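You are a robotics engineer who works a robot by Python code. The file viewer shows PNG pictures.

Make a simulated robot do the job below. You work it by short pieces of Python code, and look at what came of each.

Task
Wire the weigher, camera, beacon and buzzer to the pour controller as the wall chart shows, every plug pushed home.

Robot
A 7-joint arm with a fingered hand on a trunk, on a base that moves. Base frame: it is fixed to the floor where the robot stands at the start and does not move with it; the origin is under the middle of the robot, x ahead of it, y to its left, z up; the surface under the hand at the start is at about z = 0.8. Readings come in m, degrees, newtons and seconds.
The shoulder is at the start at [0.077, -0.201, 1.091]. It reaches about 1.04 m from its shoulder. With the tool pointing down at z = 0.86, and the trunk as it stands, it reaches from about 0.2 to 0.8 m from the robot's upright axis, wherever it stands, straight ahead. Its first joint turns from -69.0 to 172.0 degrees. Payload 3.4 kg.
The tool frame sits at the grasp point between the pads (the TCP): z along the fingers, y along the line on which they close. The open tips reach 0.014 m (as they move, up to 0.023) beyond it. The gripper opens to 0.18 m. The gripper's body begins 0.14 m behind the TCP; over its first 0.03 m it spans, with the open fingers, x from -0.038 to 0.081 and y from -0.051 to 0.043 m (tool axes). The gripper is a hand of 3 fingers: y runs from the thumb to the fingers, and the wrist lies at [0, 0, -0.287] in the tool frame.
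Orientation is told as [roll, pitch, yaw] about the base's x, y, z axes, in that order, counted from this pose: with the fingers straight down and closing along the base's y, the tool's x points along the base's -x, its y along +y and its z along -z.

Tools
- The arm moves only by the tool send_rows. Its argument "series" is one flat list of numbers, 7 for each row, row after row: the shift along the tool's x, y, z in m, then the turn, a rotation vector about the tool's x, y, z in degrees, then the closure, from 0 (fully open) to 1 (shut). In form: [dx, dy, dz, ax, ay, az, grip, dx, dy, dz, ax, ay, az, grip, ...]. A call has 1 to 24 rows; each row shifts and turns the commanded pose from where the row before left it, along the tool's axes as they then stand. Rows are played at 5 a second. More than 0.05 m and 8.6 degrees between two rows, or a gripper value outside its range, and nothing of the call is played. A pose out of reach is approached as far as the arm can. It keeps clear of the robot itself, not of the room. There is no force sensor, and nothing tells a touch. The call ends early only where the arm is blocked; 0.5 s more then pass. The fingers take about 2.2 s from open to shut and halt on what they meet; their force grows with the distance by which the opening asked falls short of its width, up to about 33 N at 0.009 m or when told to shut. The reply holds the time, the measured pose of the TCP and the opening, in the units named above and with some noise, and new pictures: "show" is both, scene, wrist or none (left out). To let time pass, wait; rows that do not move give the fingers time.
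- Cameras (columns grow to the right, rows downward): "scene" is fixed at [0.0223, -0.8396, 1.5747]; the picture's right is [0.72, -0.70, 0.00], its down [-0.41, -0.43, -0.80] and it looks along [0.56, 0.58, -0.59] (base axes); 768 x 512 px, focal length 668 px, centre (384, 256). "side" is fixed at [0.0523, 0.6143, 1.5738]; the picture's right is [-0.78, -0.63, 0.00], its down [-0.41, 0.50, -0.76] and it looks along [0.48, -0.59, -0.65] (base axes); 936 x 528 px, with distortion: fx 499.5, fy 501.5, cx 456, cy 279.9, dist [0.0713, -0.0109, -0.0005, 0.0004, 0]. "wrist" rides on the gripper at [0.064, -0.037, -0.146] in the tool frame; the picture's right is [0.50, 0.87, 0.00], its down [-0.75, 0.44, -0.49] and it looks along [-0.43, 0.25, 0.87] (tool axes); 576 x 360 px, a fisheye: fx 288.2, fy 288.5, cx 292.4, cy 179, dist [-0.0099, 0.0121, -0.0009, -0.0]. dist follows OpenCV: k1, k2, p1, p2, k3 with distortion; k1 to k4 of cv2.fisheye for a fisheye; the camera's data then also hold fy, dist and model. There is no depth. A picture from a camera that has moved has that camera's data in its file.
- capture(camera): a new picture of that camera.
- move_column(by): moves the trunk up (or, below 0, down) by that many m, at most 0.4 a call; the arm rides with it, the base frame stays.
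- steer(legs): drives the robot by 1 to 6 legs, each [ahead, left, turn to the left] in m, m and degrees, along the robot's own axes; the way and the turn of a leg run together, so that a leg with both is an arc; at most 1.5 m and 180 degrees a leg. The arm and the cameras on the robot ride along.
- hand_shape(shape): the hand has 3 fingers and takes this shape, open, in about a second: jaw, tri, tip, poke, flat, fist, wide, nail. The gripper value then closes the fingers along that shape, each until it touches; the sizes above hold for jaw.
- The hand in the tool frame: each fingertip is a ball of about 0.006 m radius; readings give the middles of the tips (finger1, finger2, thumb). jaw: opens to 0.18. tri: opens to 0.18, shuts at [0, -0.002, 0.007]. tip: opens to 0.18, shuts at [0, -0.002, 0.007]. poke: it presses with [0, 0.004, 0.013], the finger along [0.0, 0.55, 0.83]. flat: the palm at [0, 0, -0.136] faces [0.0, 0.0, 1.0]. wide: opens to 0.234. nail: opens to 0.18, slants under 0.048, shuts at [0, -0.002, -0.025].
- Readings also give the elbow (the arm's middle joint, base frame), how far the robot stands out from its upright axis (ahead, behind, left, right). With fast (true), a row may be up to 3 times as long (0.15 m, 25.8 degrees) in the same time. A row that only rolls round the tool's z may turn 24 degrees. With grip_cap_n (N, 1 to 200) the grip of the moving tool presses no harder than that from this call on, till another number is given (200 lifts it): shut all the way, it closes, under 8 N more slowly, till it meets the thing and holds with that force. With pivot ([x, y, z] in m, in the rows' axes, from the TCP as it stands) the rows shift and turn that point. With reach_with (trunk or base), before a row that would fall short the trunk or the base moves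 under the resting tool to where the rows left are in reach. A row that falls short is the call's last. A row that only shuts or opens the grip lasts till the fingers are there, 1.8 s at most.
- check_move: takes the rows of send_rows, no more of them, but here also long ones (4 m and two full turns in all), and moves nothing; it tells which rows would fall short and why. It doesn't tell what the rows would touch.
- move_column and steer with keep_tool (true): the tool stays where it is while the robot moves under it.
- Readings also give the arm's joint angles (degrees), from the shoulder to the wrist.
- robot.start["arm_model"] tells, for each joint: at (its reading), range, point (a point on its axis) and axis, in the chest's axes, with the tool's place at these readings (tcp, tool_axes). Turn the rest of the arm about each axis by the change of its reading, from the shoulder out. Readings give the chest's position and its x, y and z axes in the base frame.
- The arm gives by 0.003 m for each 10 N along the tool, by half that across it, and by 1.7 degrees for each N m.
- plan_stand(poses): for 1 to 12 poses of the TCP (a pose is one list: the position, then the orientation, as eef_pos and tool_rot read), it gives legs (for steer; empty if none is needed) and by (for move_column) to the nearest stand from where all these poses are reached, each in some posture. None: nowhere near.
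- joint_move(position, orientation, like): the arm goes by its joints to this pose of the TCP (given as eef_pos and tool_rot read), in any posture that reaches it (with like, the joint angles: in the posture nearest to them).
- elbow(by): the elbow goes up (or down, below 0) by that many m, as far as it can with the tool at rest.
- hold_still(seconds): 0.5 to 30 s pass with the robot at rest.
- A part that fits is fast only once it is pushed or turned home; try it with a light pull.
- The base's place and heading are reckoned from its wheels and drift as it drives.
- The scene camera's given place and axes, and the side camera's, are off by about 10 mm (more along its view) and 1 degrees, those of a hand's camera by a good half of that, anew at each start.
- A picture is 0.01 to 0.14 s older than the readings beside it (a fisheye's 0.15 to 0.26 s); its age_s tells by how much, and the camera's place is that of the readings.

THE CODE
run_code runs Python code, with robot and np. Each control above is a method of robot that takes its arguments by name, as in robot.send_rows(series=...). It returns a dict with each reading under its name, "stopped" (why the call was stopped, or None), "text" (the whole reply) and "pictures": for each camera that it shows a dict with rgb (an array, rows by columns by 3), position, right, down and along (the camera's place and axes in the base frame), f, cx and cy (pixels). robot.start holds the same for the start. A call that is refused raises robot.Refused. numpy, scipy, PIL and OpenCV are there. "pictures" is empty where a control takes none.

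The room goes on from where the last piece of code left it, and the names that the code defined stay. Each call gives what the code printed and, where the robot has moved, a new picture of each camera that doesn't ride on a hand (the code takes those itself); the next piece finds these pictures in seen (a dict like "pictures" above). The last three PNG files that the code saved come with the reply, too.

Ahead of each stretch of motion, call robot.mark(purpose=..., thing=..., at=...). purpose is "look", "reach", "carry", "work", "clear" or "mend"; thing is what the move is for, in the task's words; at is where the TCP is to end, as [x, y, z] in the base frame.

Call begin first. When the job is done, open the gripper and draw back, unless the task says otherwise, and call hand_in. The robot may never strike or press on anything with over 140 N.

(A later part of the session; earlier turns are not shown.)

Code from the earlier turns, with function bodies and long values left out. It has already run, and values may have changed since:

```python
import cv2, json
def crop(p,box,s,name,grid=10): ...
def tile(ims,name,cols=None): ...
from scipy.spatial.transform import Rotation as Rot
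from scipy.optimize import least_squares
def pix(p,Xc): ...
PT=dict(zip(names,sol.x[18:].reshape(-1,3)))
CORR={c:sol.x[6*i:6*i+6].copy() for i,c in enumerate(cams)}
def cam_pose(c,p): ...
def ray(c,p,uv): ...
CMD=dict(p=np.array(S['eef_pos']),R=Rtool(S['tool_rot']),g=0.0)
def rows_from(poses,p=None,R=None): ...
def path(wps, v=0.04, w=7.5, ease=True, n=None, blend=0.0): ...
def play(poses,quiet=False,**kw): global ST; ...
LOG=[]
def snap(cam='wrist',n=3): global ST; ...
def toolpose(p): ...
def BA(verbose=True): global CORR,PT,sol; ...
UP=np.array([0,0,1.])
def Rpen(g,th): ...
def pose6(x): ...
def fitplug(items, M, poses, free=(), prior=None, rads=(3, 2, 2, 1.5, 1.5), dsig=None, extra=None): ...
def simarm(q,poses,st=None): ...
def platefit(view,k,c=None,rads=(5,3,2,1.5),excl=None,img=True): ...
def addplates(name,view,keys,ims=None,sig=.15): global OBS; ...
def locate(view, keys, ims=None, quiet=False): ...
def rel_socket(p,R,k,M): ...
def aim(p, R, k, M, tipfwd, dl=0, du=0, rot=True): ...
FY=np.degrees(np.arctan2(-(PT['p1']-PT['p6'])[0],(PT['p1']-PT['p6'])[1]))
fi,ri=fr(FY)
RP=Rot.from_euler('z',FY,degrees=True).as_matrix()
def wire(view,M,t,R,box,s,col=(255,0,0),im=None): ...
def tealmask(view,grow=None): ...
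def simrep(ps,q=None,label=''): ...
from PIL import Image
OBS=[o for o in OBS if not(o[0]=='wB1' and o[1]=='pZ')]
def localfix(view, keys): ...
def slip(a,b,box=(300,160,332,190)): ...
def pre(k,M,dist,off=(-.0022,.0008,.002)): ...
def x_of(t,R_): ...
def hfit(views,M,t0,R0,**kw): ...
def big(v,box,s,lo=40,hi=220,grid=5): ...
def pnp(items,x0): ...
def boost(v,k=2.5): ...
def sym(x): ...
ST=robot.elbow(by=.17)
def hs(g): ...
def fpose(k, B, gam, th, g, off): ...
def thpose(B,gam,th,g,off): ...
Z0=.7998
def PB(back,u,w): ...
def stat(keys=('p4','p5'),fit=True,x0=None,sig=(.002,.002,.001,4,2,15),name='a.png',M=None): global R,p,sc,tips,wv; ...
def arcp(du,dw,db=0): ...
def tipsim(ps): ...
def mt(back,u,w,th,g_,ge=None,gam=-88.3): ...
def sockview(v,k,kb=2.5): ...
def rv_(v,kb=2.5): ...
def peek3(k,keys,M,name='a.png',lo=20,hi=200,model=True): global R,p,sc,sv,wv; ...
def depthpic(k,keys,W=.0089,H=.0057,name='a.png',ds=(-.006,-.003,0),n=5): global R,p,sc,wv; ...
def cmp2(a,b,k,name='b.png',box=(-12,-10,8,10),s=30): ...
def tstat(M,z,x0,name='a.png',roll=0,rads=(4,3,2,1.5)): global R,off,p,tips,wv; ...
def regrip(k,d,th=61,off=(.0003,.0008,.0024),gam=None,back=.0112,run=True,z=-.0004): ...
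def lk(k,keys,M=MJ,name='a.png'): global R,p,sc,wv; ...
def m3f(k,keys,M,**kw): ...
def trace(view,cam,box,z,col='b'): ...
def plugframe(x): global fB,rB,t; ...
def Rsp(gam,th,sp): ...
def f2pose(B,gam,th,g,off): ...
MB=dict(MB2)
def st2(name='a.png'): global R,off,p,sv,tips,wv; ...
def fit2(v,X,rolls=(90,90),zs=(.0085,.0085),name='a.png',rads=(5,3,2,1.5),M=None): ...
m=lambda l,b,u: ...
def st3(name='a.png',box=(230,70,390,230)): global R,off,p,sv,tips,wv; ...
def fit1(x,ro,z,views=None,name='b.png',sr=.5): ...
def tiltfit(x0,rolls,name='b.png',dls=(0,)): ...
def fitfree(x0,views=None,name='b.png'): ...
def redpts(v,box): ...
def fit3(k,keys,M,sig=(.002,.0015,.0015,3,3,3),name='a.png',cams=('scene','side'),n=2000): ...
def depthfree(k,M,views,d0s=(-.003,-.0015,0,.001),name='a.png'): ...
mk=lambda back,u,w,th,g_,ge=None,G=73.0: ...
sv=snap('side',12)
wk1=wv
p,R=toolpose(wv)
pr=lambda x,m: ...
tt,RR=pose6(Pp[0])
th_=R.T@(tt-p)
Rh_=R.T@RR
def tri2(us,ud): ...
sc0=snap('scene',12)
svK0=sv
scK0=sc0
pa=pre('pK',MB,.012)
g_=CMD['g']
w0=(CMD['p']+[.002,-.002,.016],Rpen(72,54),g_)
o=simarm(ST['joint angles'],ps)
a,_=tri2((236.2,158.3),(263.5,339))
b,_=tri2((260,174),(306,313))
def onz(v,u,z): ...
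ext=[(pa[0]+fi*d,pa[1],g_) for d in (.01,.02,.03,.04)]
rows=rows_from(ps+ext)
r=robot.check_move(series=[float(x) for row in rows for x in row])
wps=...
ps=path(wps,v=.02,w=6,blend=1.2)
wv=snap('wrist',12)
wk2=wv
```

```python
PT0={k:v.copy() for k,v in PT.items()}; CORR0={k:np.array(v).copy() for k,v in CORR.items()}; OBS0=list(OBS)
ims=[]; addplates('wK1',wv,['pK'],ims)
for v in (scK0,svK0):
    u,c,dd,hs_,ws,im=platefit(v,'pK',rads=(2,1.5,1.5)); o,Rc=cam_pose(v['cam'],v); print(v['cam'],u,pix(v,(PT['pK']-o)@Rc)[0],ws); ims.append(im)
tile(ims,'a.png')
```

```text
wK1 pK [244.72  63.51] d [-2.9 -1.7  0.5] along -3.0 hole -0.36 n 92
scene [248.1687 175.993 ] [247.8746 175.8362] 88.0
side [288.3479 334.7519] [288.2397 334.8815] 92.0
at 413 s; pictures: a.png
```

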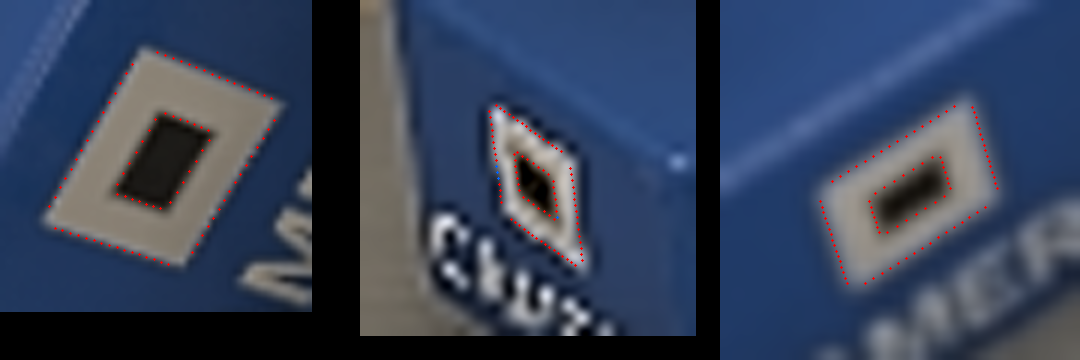

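```python
addplates('scK0',scK0,['pK']); addplates('svK0',svK0,['pK'])
import time; t0_=time.time(); BA(False); print(time.time()-t0_)
print(PT['pK'],((PT['pK']-PT0['pK'])*1e3).round(2), {k:((PT[k]-PT0[k])*1e3).round(2) for k in ('p3','pW')})
ims=[]; p,R=locate(wv,['pK'],ims); print('true-cmd',(RP.T@(p-CMD['p'])*1e3).round(1),'read-cmd',(RP.T@(toolpose(wv)[0]-CMD['p'])*1e3).round(1), Rot.from_matrix(R@CMD['R'].T).as_rotvec(degrees=True)@RP)
rel_socket(p,R,'pK',MB)
sv=snap('side',12); localfix(sv,['pK'])
x0=x_of(p+R@th_,R@Rh_)
pr=lambda x,m:np.r_[(x[:3]-x0[:3])/.0015]
Pp,_,sd,ims=fitplug([(boost(wv,2),0),(boost(sv,2),0)],MB,[x0],prior=pr,rads=(2.5,2,1.5,1.2),dsig=.0015); print(x0.round(4),Pp[0].round(4),sd[3:6].round(1)); tile(ims,'a.png')
```

```text
scK0 pK [248.17 176.  ] d [-0.  -1.2  0.1] along -0.9 hole -0.01 n 87
svK0 pK [288.35 334.75] d [-12.6   5.7  13.6] along -19.4 hole -0.28 n 92
3.11946964263916
[0.7336 0.2792 0.8472] [-0.42 -0.69 -0.23] {'p3': array([-0.09,  0.11, -0.04]), 'pW': array([-0.35, -0.16, -0.02])}
  plate pK [-2.4 -0.8  0.7] 92
true-cmd [-3.1  1.  -0.6] read-cmd [-3.4  0.7 -1.2] [-0.1374  0.2381  0.1486]
  tip in socket frame (fwd,left,up) mm [-71.73  11.56   3.7 ] yaw,pitch,roll [ 7.8 -0.3 -3.5]
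   side pK [ 0.   -0.02] 92
[ 0.6503  0.2946  0.8509  3.9892 -0.2595 -3.4692] [ 0.6507  0.2947  0.8505  4.2563 -1.7213 -2.3269] [0.4 0.7 1. ]
at 413 s; pictures: a.png
```

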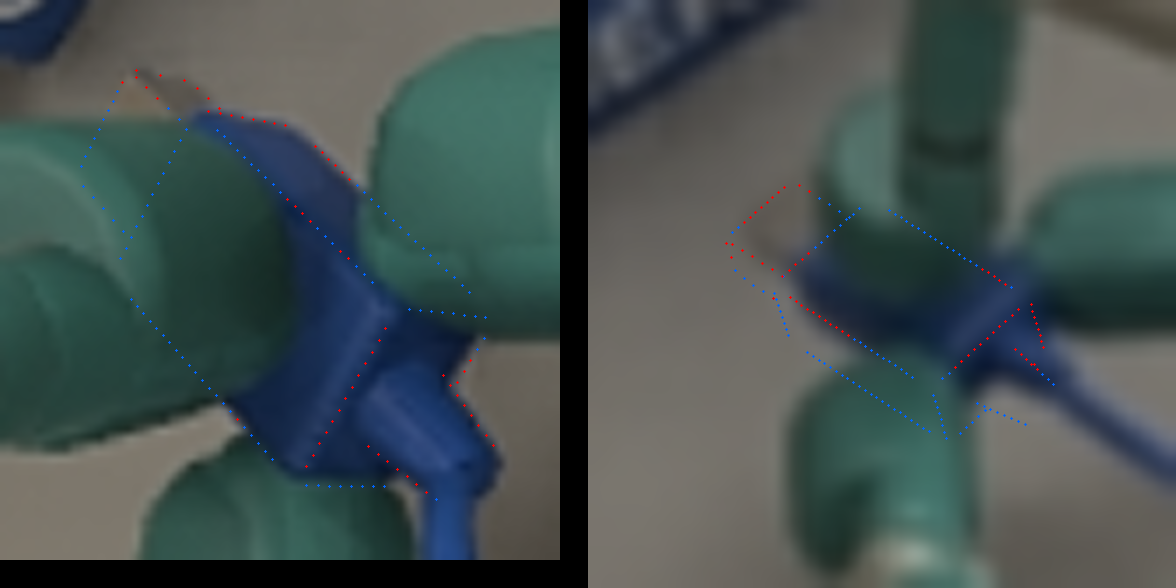

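```python
xa=(x0+Pp[0])/2; tt,RR=pose6(xa); th_=R.T@(tt-p); Rh_=R.T@RR
pa=aim(p,R,'pK',MB,-.009)
mid=(pa[0]-fi*.022+UP*.001,pa[1],pa[2])
ps=path([mid,pa],v=.016,w=3,blend=.8); simrep(ps)
play(ps)
peek3('pK',['pK'],MB); slip(wk2,wv)
x3=fit3('pK',['pK'],MB,name='b.png')
```

```text
7 rows end [  97.  -16.  -87.   70. -148.   91.   91.] elb [ 0.44 -0.06  1.07] low 1.07 marg [72.  7. 58. 62. 16. 20. 79.] err 0.0 dq 3.0
t 414.6 pos [0.6853, 0.2816, 0.8589] rot [-52.5, -2.6, 84.1] w 0.0191 stop None
  tips [[0.0124, 0.0035, 0.0063], [-0.0142, 0.0039, 0.0055], [0.0001, -0.0083, 0.0044]] q [100.5, -16.9, -89.4, 69.1, -143.6, 90.1, 92.8]
  err mm [-1.3812  1.16    1.9054] deg [-0.22  0.43  0.03]
  true-cmd [-1.8  0.9 -0.5] read-cmd [-0.2  1.1  1.3]
  tip in socket frame (fwd,left,up) mm [-7.65 -0.19 -0.07] yaw,pitch,roll [-0.2  0.3 -0.2]
  plug shift in wrist picture px [-0.75 -0.25]
   scene pK [ 0.05 -0.01] 86
   side pK [-0.08 -0.1 ] 70
  scores [4820, 4814, 4694, 4680, 4680, 4659, 4655, 4646]
[-19.3  -0.3   0.7   3.8   4.8  -5.8]
[-19.4  -0.3   1.4   4.3   3.8  -1.6]
[-21.   -1.1   2.3   2.8  -0.   -3.5]
[-20.   -2.9   1.4  -0.8   4.4  -3.9]
  plug [ -0.0193  -0.0006   0.0007   2.8869   5.4804 -10.7637] sd [0.32 0.18 0.29] [0.4 0.6 1.7]
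tip [-6.84  0.01 -0.47] ypr [  2.9   5.5 -10.8]
balls [[-27.5, -10.7, -3.3], [-26.2, 15.1, 3.1], [-21.9, -1.8, 10.2]]
at 415 s; pictures: scene, side, a.png, b.png
```

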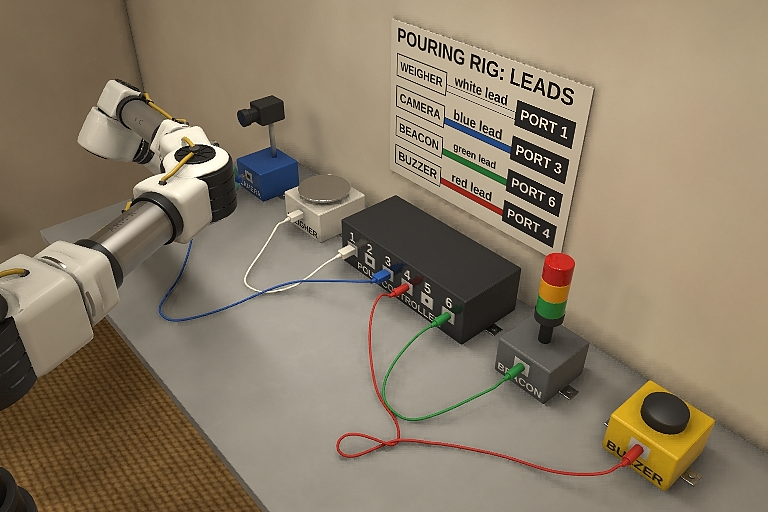

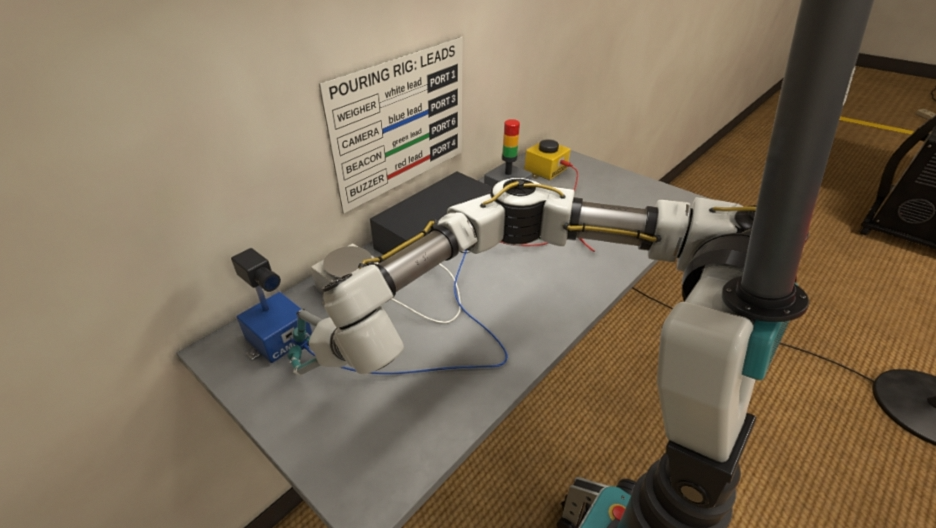

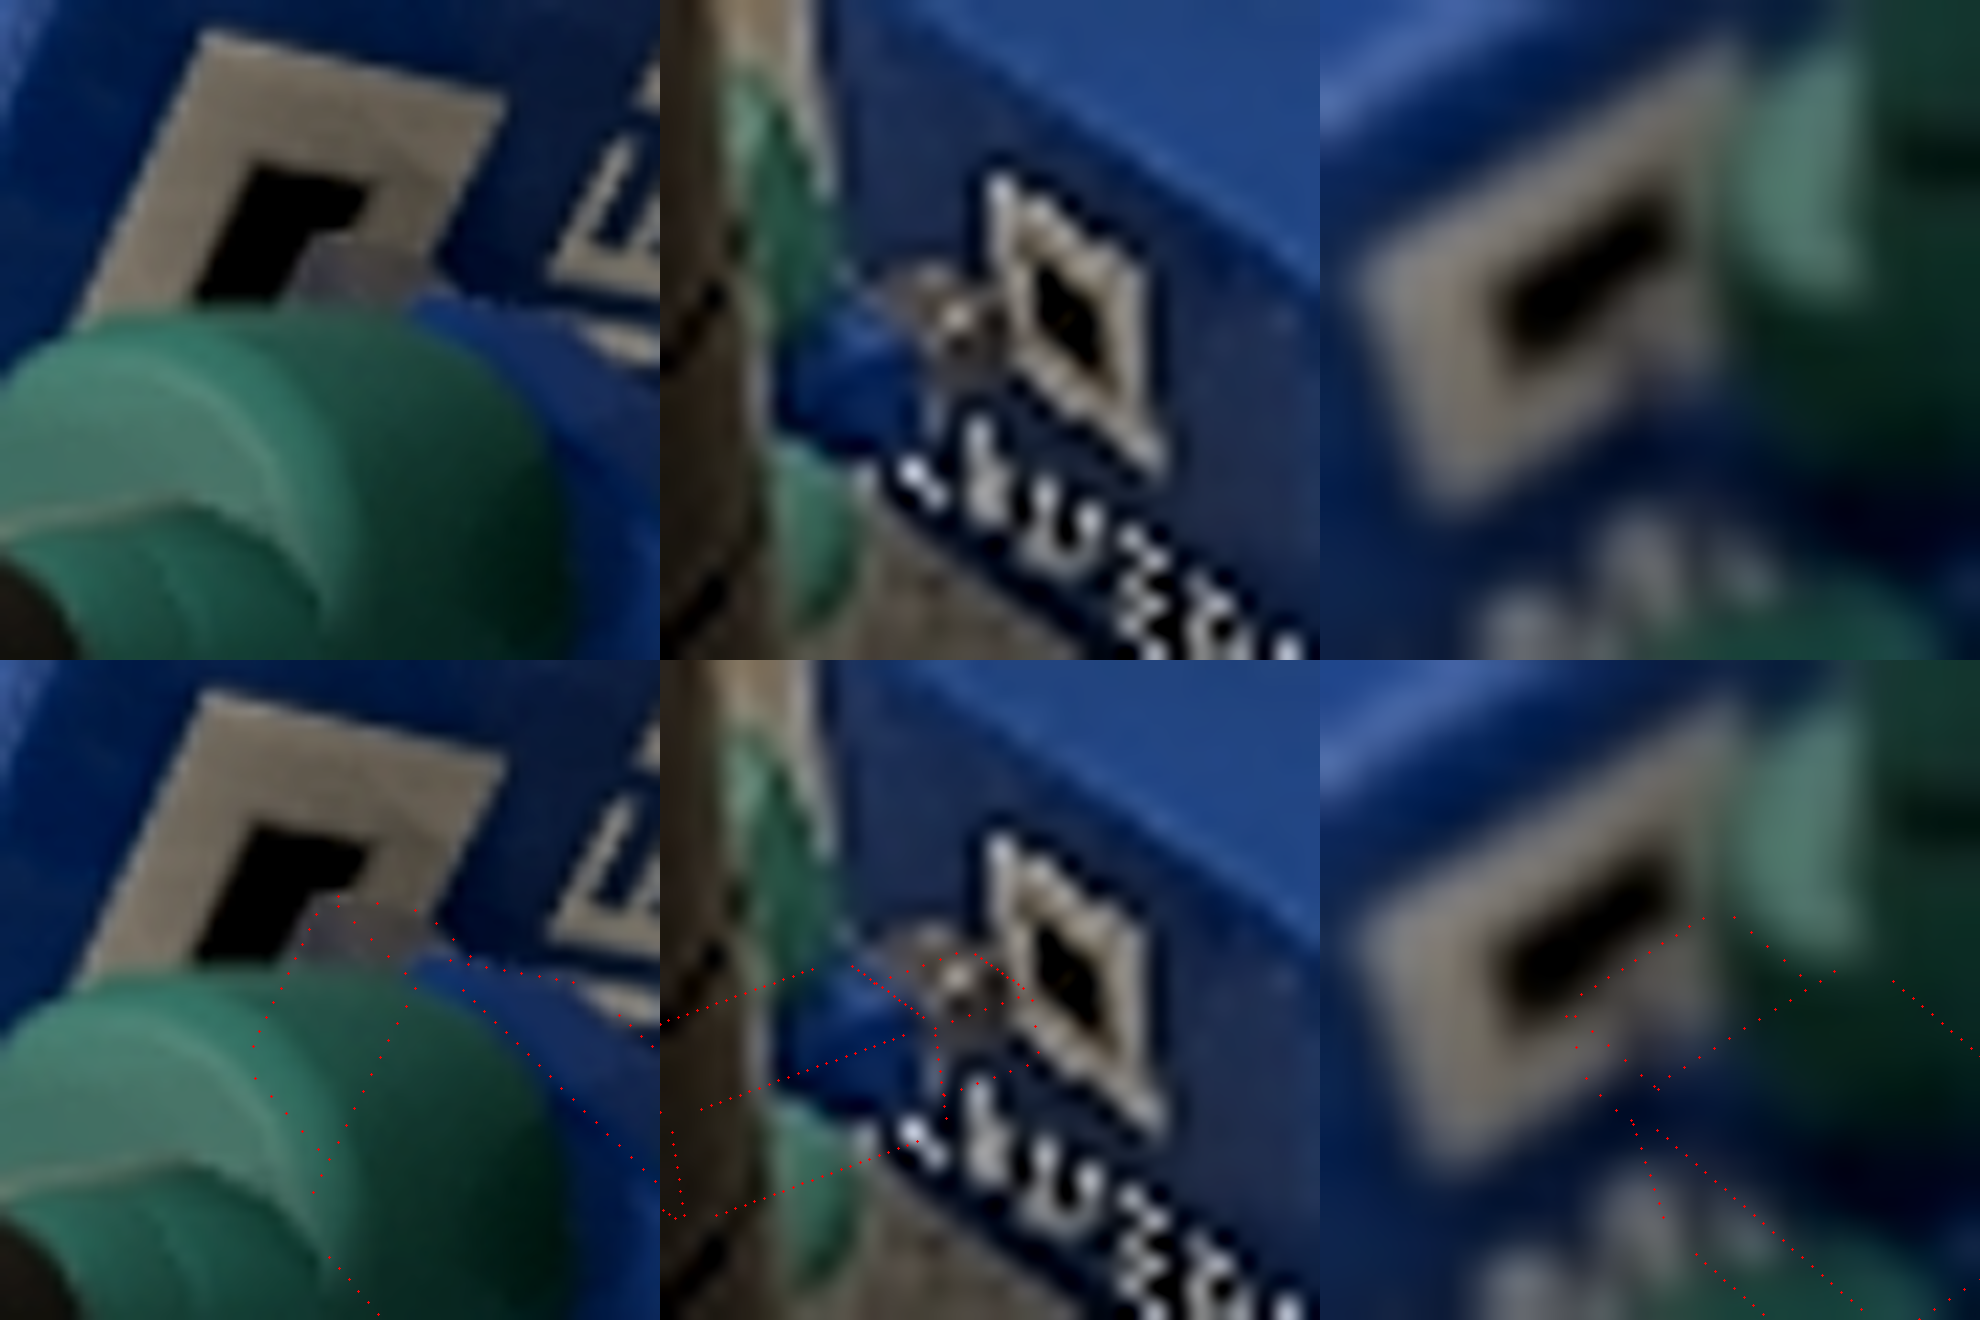

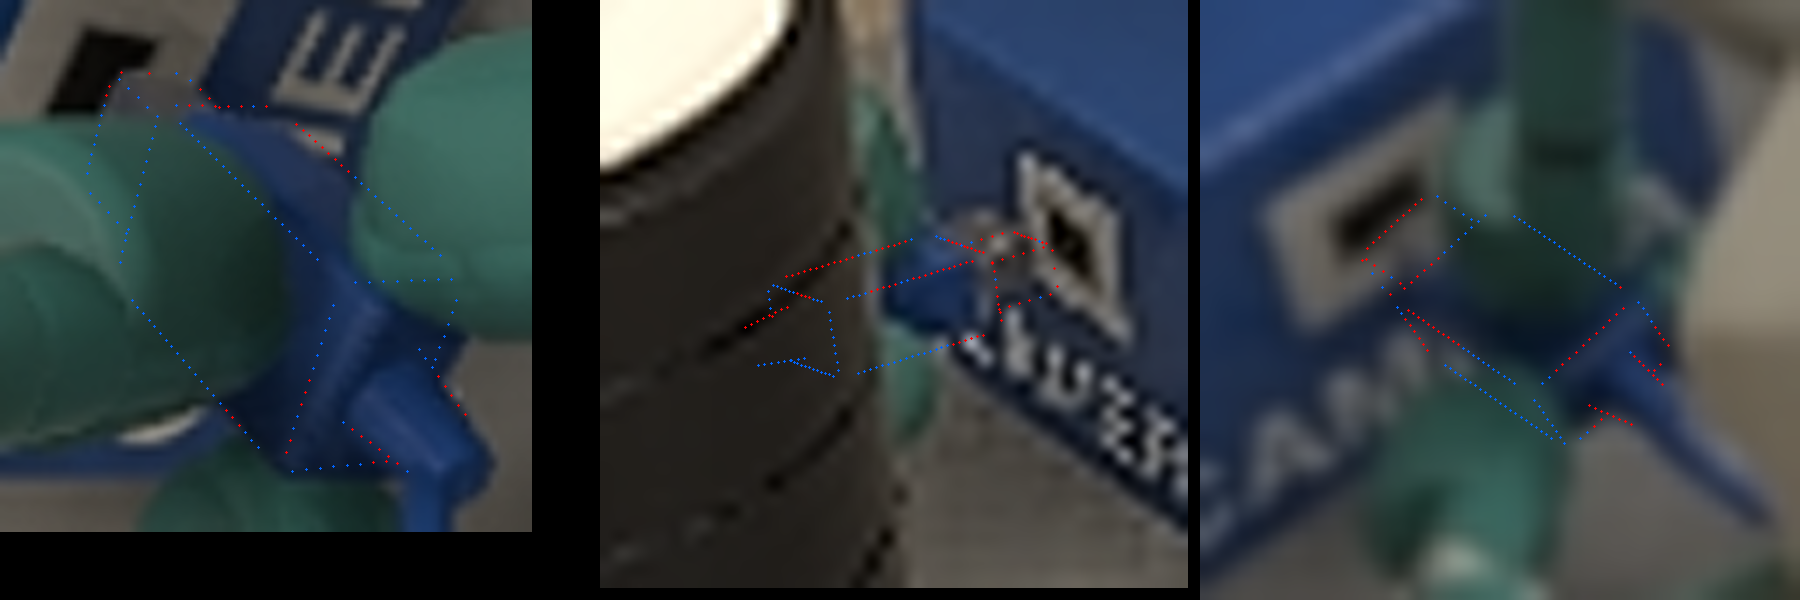

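```python
sc=snap('scene',30); sv=snap('side',30); wv=snap('wrist',20); p,R=locate(wv,['pK'])
localfix(sc,['pK']); localfix(sv,['pK'])
out=[]
for v,v0,h,s in ((sc,scK0,14,22),(sv,svK0,14,22)):
    o,Rc=v['rpose']; u=pix(v,(PT['pK']-.014*fi-o)@Rc)[0].round().astype(int); b=np.array([u[0]-h,u[1]-h,u[0]+h,u[1]+h])
    im=big(v,b,s,10,170,0); out+=[big(v0,b,s,10,170,0),im,wire(v,MB,p+R@th_,R@Rh_,b,s,im=im.copy())]
tile(out,'a.png',3)
```

```text
  plate pK [ 0.9 -0.2  2.5] 47
   scene pK [ 0.05 -0.  ] 86
   side pK [-0.08 -0.1 ] 70
at 415 s; pictures: a.png
```

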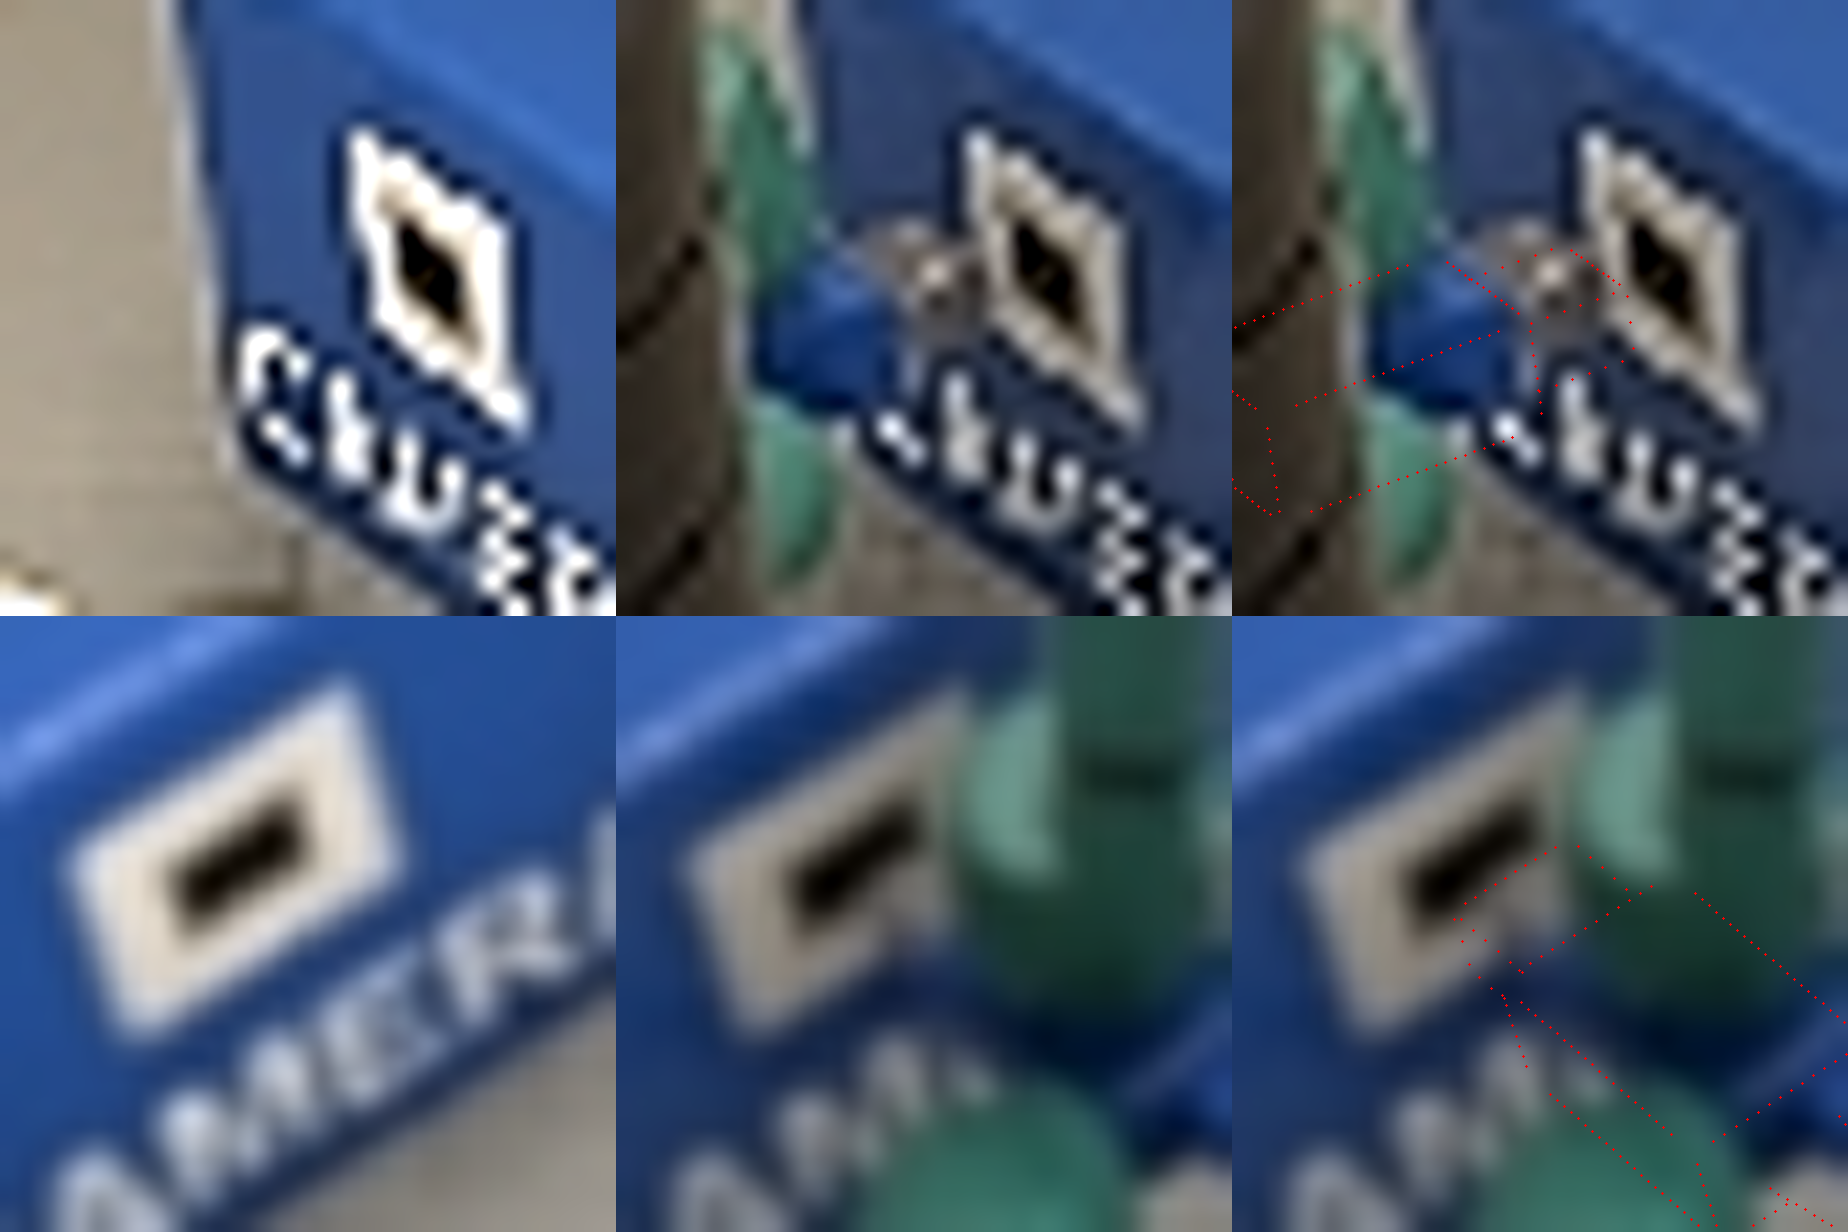

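```python
ims=[]; p,R=locate(wv,['pK'],ims)
tipW=p+R@(th_+Rh_[:,0]*MB['l'])
for v in (wv,sc,sv):
    o,Rc=v['rpose']; f=lambda X:pix(v,(X-o)@Rc)[0]
    print(v['cam'],'ray',(RP.T@(tipW-o)/np.linalg.norm(tipW-o)).round(2),'px per mm (fwd,left,up)',np.array([f(tipW+RP[:,i]*.001)-f(tipW) for i in range(3)]).round(2).tolist())
svk2=[v for v in LOG if v['cam']=='side' and v['id']>wk2['id']][0]
p2,R2=wk2['tool']; o,Rc=svk2['rpose']; u=pix(svk2,(p2+R2@th_-o)@Rc)[0].round().astype(int); b=np.array([u[0]-12,u[1]-16,u[0]+22,u[1]+18])
im=big(svk2,b,18,10,170,0); ims+=[im.copy(),wire(svk2,MB,p2+R2@th_,R2@Rh_,b,18,im=im)]
tile(ims,'a.png')
Image.fromarray(cv2.resize(wv['rgb'],None,fx=3,fy=3,interpolation=cv2.INTER_CUBIC)).save('b.png')
```

```text
plate pK [ 0.9 -0.2  2.5] 47
wrist ray [ 0.7   0.33 -0.64] px per mm (fwd,left,up) [[-0.76, -0.78], [-0.64, 1.3], [-1.17, -0.19]]
scene ray [ 0.41  0.77 -0.48] px per mm (fwd,left,up) [[0.39, -0.15], [-0.24, -0.17], [-0.05, -0.4]]
side ray [ 0.67 -0.27 -0.7 ] px per mm (fwd,left,up) [[-0.29, -0.25], [-0.44, 0.28], [-0.11, -0.35]]
at 415 s; pictures: a.png, b.png
```

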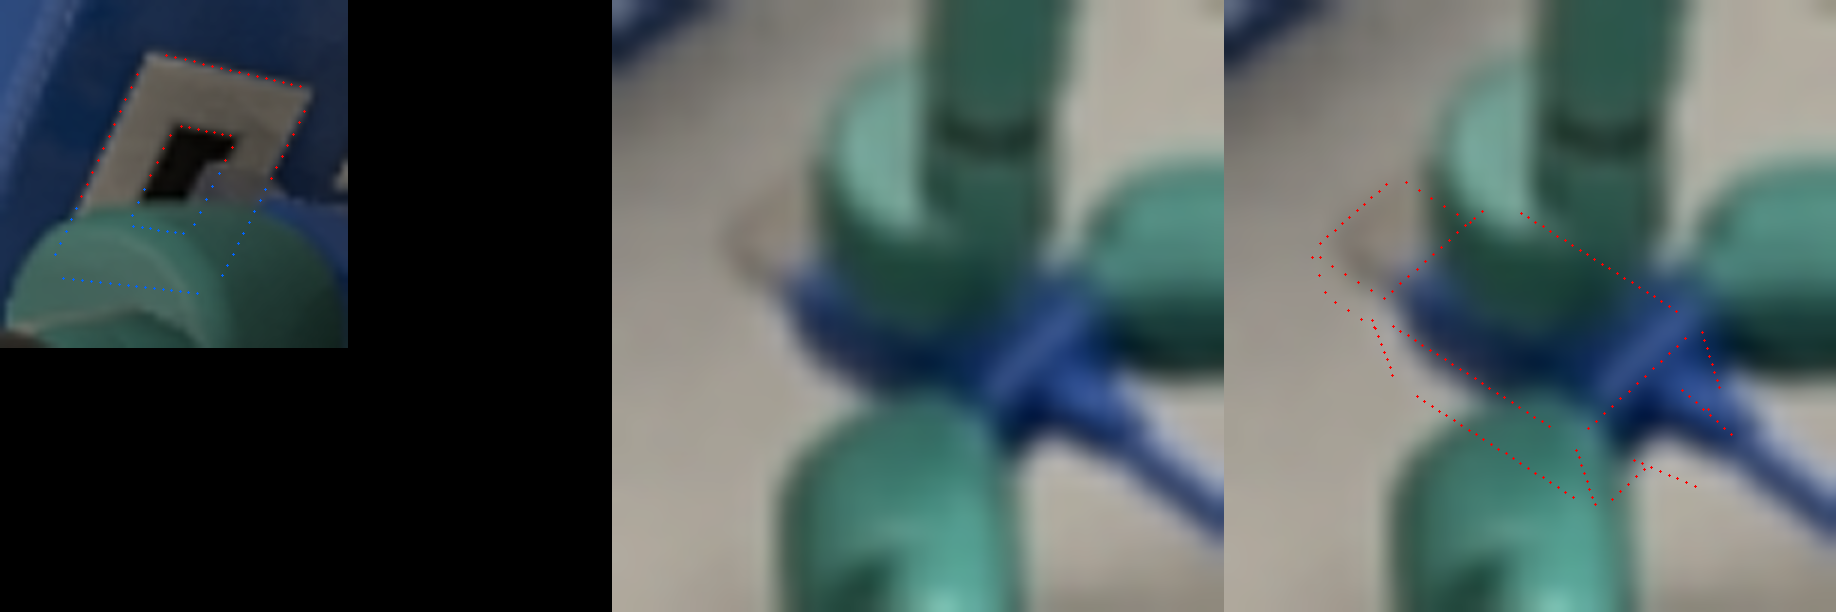

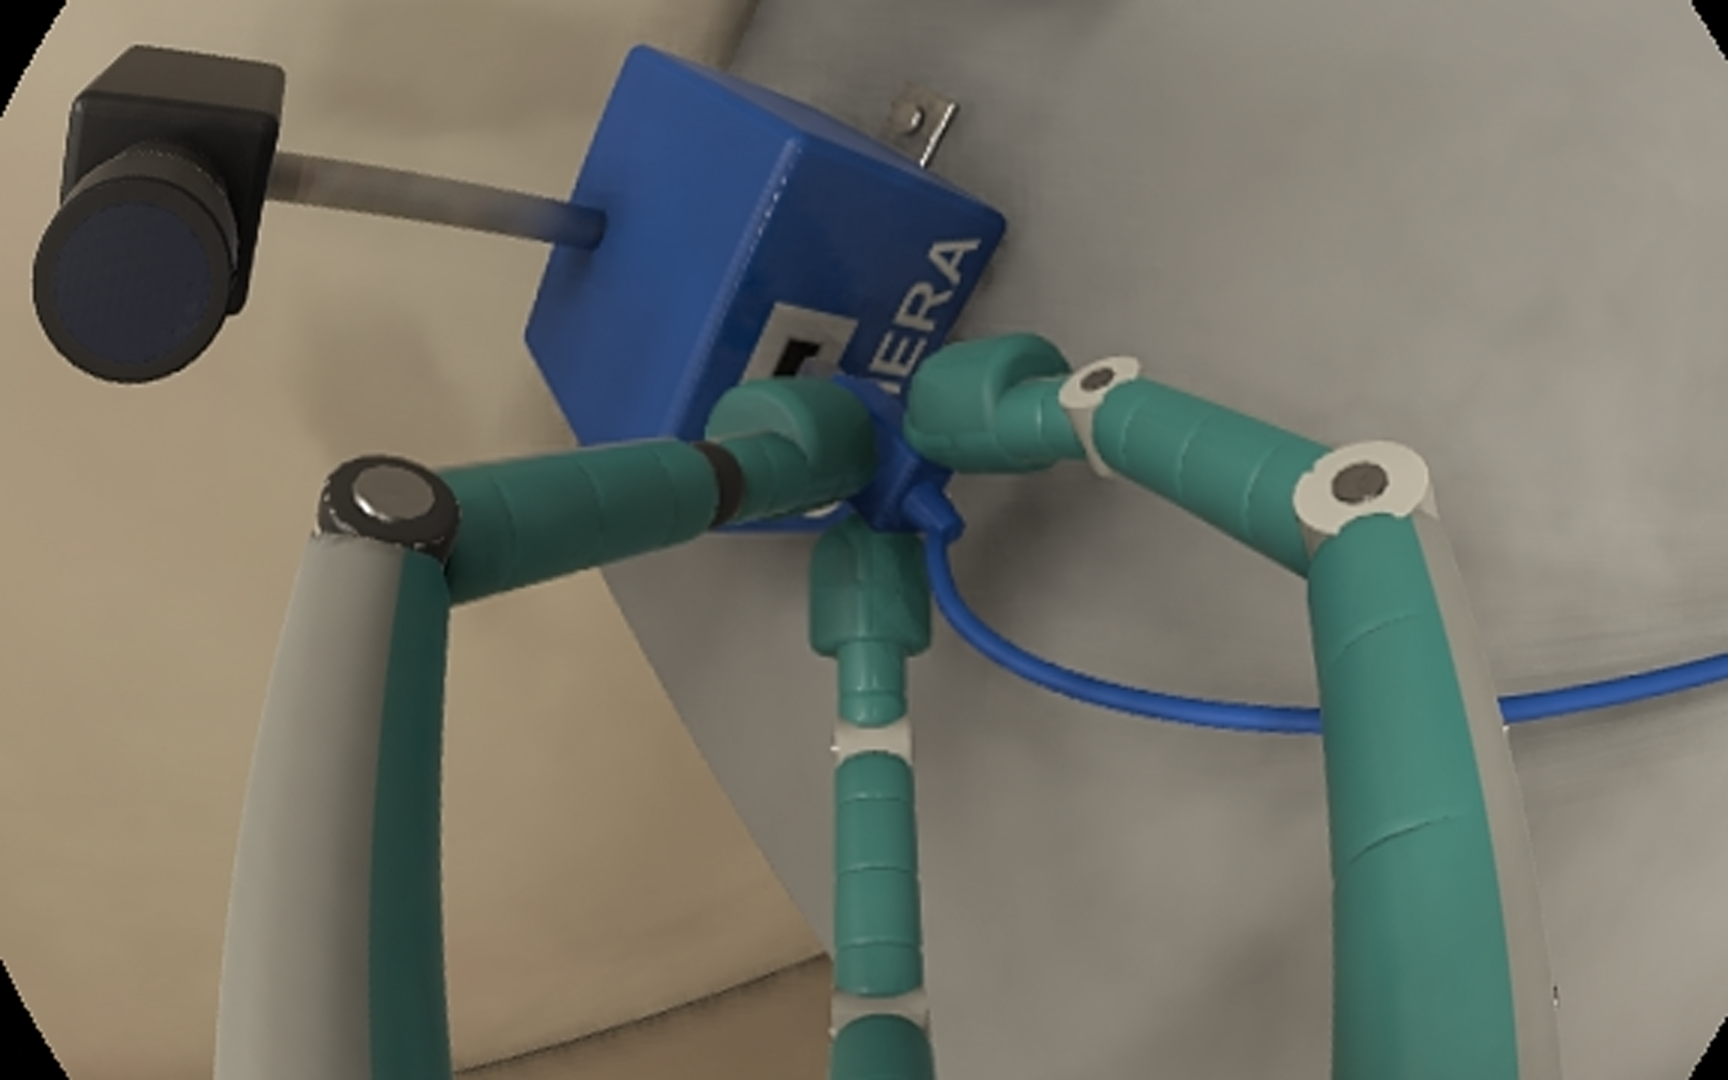

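```python
SS=8
def vpose(v): return v['rpose'] if 'rpose' in v else cam_pose(v['cam'],v)
def boxfaces(lo,hi,t,R_,o):
    F=[]; lo=np.array(lo); hi=np.array(hi); ol=R_.T@(o-t)
    for ax in range(3):
        for sg,val in ((-1,lo[ax]),(1,hi[ax])):
            if sg*(ol[ax]-val)<=0: continue
            a,b=[i for i in range(3) if i!=ax]; Q=np.zeros((4,3)); Q[:,ax]=val; Q[:,a]=[lo[a],hi[a],hi[a],lo[a]]; Q[:,b]=[lo[b],lo[b],hi[b],hi[b]]
            F.append(Q@R_.T+t)
    return F
def raster(v,polys,box):
    o,Rc=vpose(v); w,h=box[2]-box[0],box[3]-box[1]; lab=np.zeros((h*SS,w*SS),np.uint8)
    for i,Q in enumerate(polys):
        u=(pix(v,(Q-o)@Rc)-box[:2]+.5)*SS-.5; cv2.fillConvexPoly(lab,(u*16).round().astype(np.int32),i+1,cv2.LINE_8,4)
    return np.array([(lab==i+1).reshape(h,SS,w,SS).mean((1,3)) for i in range(len(polys))],np.float32)
def psf(m_,q):
    a=cv2.GaussianBlur(m_,(0,0),max(q[0],.05)); return a+q[1]*(a-cv2.GaussianBlur(a,(0,0),max(q[2],.3)))
def rect3(c,w,h): return np.array([c+a*w/2*ri+b*h/2*UP for a,b in ((-1,-1),(1,-1),(1,1),(-1,1))])
def platecost(v,x,gam,box,ret=False):
    c=PT['pK']+x[0]*1e-3*ri+x[1]*1e-3*UP
    Ms=raster(v,[rect3(c,x[2]*1e-3,x[3]*1e-3),rect3(c,x[4]*1e-3,x[5]*1e-3)],box); Ms=np.array([psf(a,x[6:9]) for a in Ms])
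    msk=raster(v,[rect3(PT['pK']+.001*UP,.046,.036)],box)[0]>.9
    I=(v['rgb'][box[1]:box[3],box[0]:box[2]]/255.)**gam; A=np.c_[Ms[:,msk].T,np.ones(msk.sum())]; co=np.linalg.lstsq(A,I[msk],rcond=None)[0]
    Im=np.clip(A@co,1e-4,1); r=(Im**(1/gam)-I[msk]**(1/gam))*255
    return r.ravel()
from scipy.optimize import minimize
PS={}
for v in (scK0,svK0):
    v.pop('rpose',None); o,Rc=vpose(v); u=pix(v,(PT['pK']-o)@Rc)[0].round().astype(int); box=np.r_[u-16,u+16]
    for gam in (1,2.2):
        x0_=np.array([0,0,28,24,13.3,9.3,.6 if v['cam']=='scene' else .8,1. if v['cam']=='scene' else 0.,1.2])
        so=least_squares(lambda x:np.r_[platecost(v,x,gam,box),(x[8]-1.2)*5],x0_,diff_step=None,x_scale=1,jac=lambda x:np.array([(np.r_[platecost(v,x+d,gam,box),((x+d)[8]-1.2)*5]-np.r_[platecost(v,x-d,gam,box),((x-d)[8]-1.2)*5])/(2*d.sum()) for d in np.diag([.4]*6+[.05,.05,.1])]).T,max_nfev=25)
        print(v['cam'],gam,so.x.round(2),np.sqrt(np.mean(so.fun**2)).round(2)); PS[v['cam'],gam]=so.x
```

```text
scene 1 [ 0.41  0.05 27.94 23.75 12.82  9.25  0.16  2.99  0.63] 15.64
scene 2.2 [ 0.62  0.13 26.72 22.81 14.66 10.87  0.12 10.61  0.32] 18.97
side 1 [ 0.09  0.1  28.21 24.49 12.81  8.55  0.72  0.46  1.06] 4.7
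side 2.2 [ 0.09  0.06 27.14 22.85 13.9  10.09  0.55 -0.1   0.62] 5.01
at 415 s; pictures: none, as the robot has not moved
```

```python
PQ={'scene':(.35,1.5,.8),'side':(.72,.46,1.06)}
def plugpolys(v,t_,R_,M=MB):
    o,_=vpose(v); body=boxfaces([-M['L'],-M['W']/2,-M['H']/2],[0,M['W']/2,M['H']/2],t_,R_,o); tg=boxfaces([0,-M['w']/2,-M['h']/2],[M['l'],M['w']/2,M['h']/2],t_,R_,o)
    ol=R_.T@(o-t_); return (tg+body) if ol[0]<0 else (body+tg)
def rcost(v,B,t_,R_,box,msk,ret=False):
    q=PQ[v['cam']]; Ms=np.array([psf(a,q) for a in raster(v,plugpolys(v,t_,R_),box)]); bg=1-Ms.sum(0)
    I=v['rgb'][box[1]:box[3],box[0]:box[2]].astype(np.float32); Bc=B['rgb'][box[1]:box[3],box[0]:box[2]].astype(np.float32)
    yy,xx=np.mgrid[:I.shape[0],:I.shape[1]]; xx=(xx-xx.mean())/10; yy=(yy-yy.mean())/10; out=np.zeros_like(I); c=0
    for ch in range(3):
        b=bg*Bc[...,ch]; A=np.stack(list(Ms)+[b,b*xx,b*yy,b*xx*xx,b*yy*yy,b*xx*yy],-1); Am=A[msk]; w=np.ones(len(Am))
        lam=np.diag([.15]*len(Ms)+[0]+[20]*5); pr_=np.r_[[60]*len(Ms),1,[0]*5]
        for it in range(2):
            co=np.linalg.lstsq(np.r_[Am*w[:,None],lam],np.r_[I[...,ch][msk]*w,lam@pr_],rcond=None)[0]; r=Am@co-I[...,ch][msk]; w=1/np.sqrt(1+(r/10)**2)
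        c+=np.log1p((r/10)**2).sum(); out[...,ch]=A@co
    return (c,out,I) if ret else c
def region(v,t_,R_,xr=(-.016,.022),pad=.012):
    o,Rc=vpose(v); u=pix(v,(t_-o)@Rc)[0].round().astype(int); box=np.r_[u-18,u+18]
    Ms=raster(v,boxfaces([xr[0],-.009-pad/2,-.006-pad/2],[xr[1],.009+pad/2,.006+pad/2],t_,R_,o),box).sum(0)>.5
    return box,Ms&~tealmask(v,1)[box[1]:box[3],box[0]:box[2]]
t_n=p+R@th_; R_n=R@Rh_; rayw=(tipW-wv['rpose'][0]); rayw/=np.linalg.norm(rayw)
cases=[('scene',sc,scK0,t_n,R_n),('side',sv,svK0,t_n,R_n),('side2',svk2,svK0,p2+R2@th_,R2@Rh_)]
out=[]; CS={}
for nm,v,B,t_,R_ in cases:
    box,msk=region(v,t_-rayw*.004,R_,xr=(-.016,.022) if nm!='side2' else (-.027,.02))
    if nm=='scene':
        msk&=(np.arange(box[0],box[2])>=int(pix(v,(PT['pK']-.014*fi-vpose(v)[0])@vpose(v)[1])[0,0].round())-7)[None,:]
    CS[nm]=(v,B,t_,R_,box,msk)
    print(nm,[round(rcost(v,B,t_-rayw*mu*1e-3,R_,box,msk)) for mu in range(-1,11)])
    o,Rc=vpose(v); dist=np.linalg.norm(t_-o); sc_=dist/(668 if nm=='scene' else 500)
    G_=[(rcost(v,B,t_+(Rc[:,0]*a+Rc[:,1]*b)*sc_,R_,box,msk),a,b) for a in np.arange(-2.5,2.6,.25) for b in np.arange(-2.5,1.1,.25)]; c,a,b=min(G_)
    tb=t_+(Rc[:,0]*a+Rc[:,1]*b)*sc_; print('  best px shift',(pix(v,(tb-o)@Rc)-pix(v,(t_-o)@Rc)).round(2),round(c))
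    c,im,I=rcost(v,B,tb,R_,box,msk,True); z=lambda a:cv2.resize(np.clip((a-10)*1.6,0,255).astype(np.uint8),None,fx=12,fy=12,interpolation=cv2.INTER_NEAREST)
    out+=[z(I),z(I*msk[...,None]),z(im*msk[...,None])]
tile(out,'a.png',3)
```

```text
scene [413, 393, 387, 373, 349, 334, 325, 316, 311, 307, 312, 311]
  best px shift [[-1.03 -1.03]] 281
side [188, 179, 168, 157, 149, 142, 140, 142, 148, 156, 162, 163]
  best px shift [[ 1.35 -0.81]] 138
side2 [299, 298, 301, 300, 291, 277, 258, 242, 241, 255, 281, 305]
  best px shift [[ 1.62 -1.61]] 217
at 415 s; pictures: a.png
```

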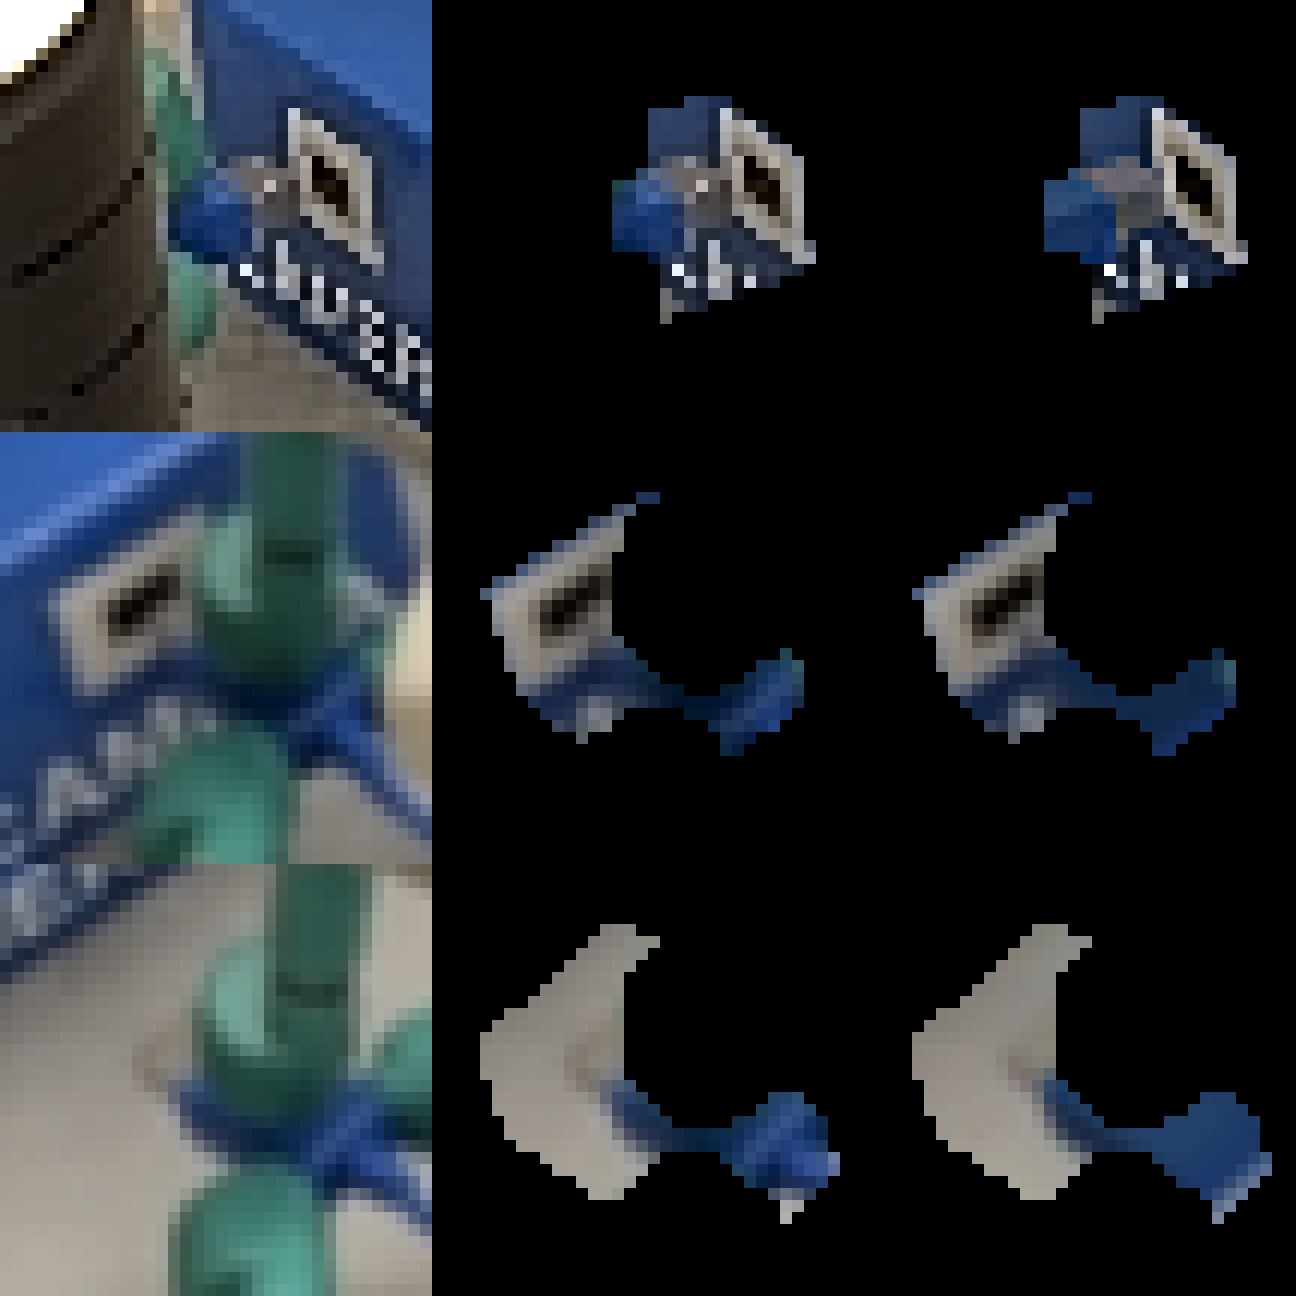

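```python
b=np.array([255,105,305,145]); out=[]
for v in (wk1,wk2,wv):
    if 'rpose' not in v: pp,RRt=toolpose(v)
    else: pp,RRt=v['tool']
    im=big(v,b,13,20,170,5); out.append(im); out.append(wire(v,MB,pp+RRt@th_,RRt@Rh_,b,13,im=im.copy()))
tile(out[0::2]+out[1::2],'a.png',3)
```

```text
at 415 s; pictures: a.png
```

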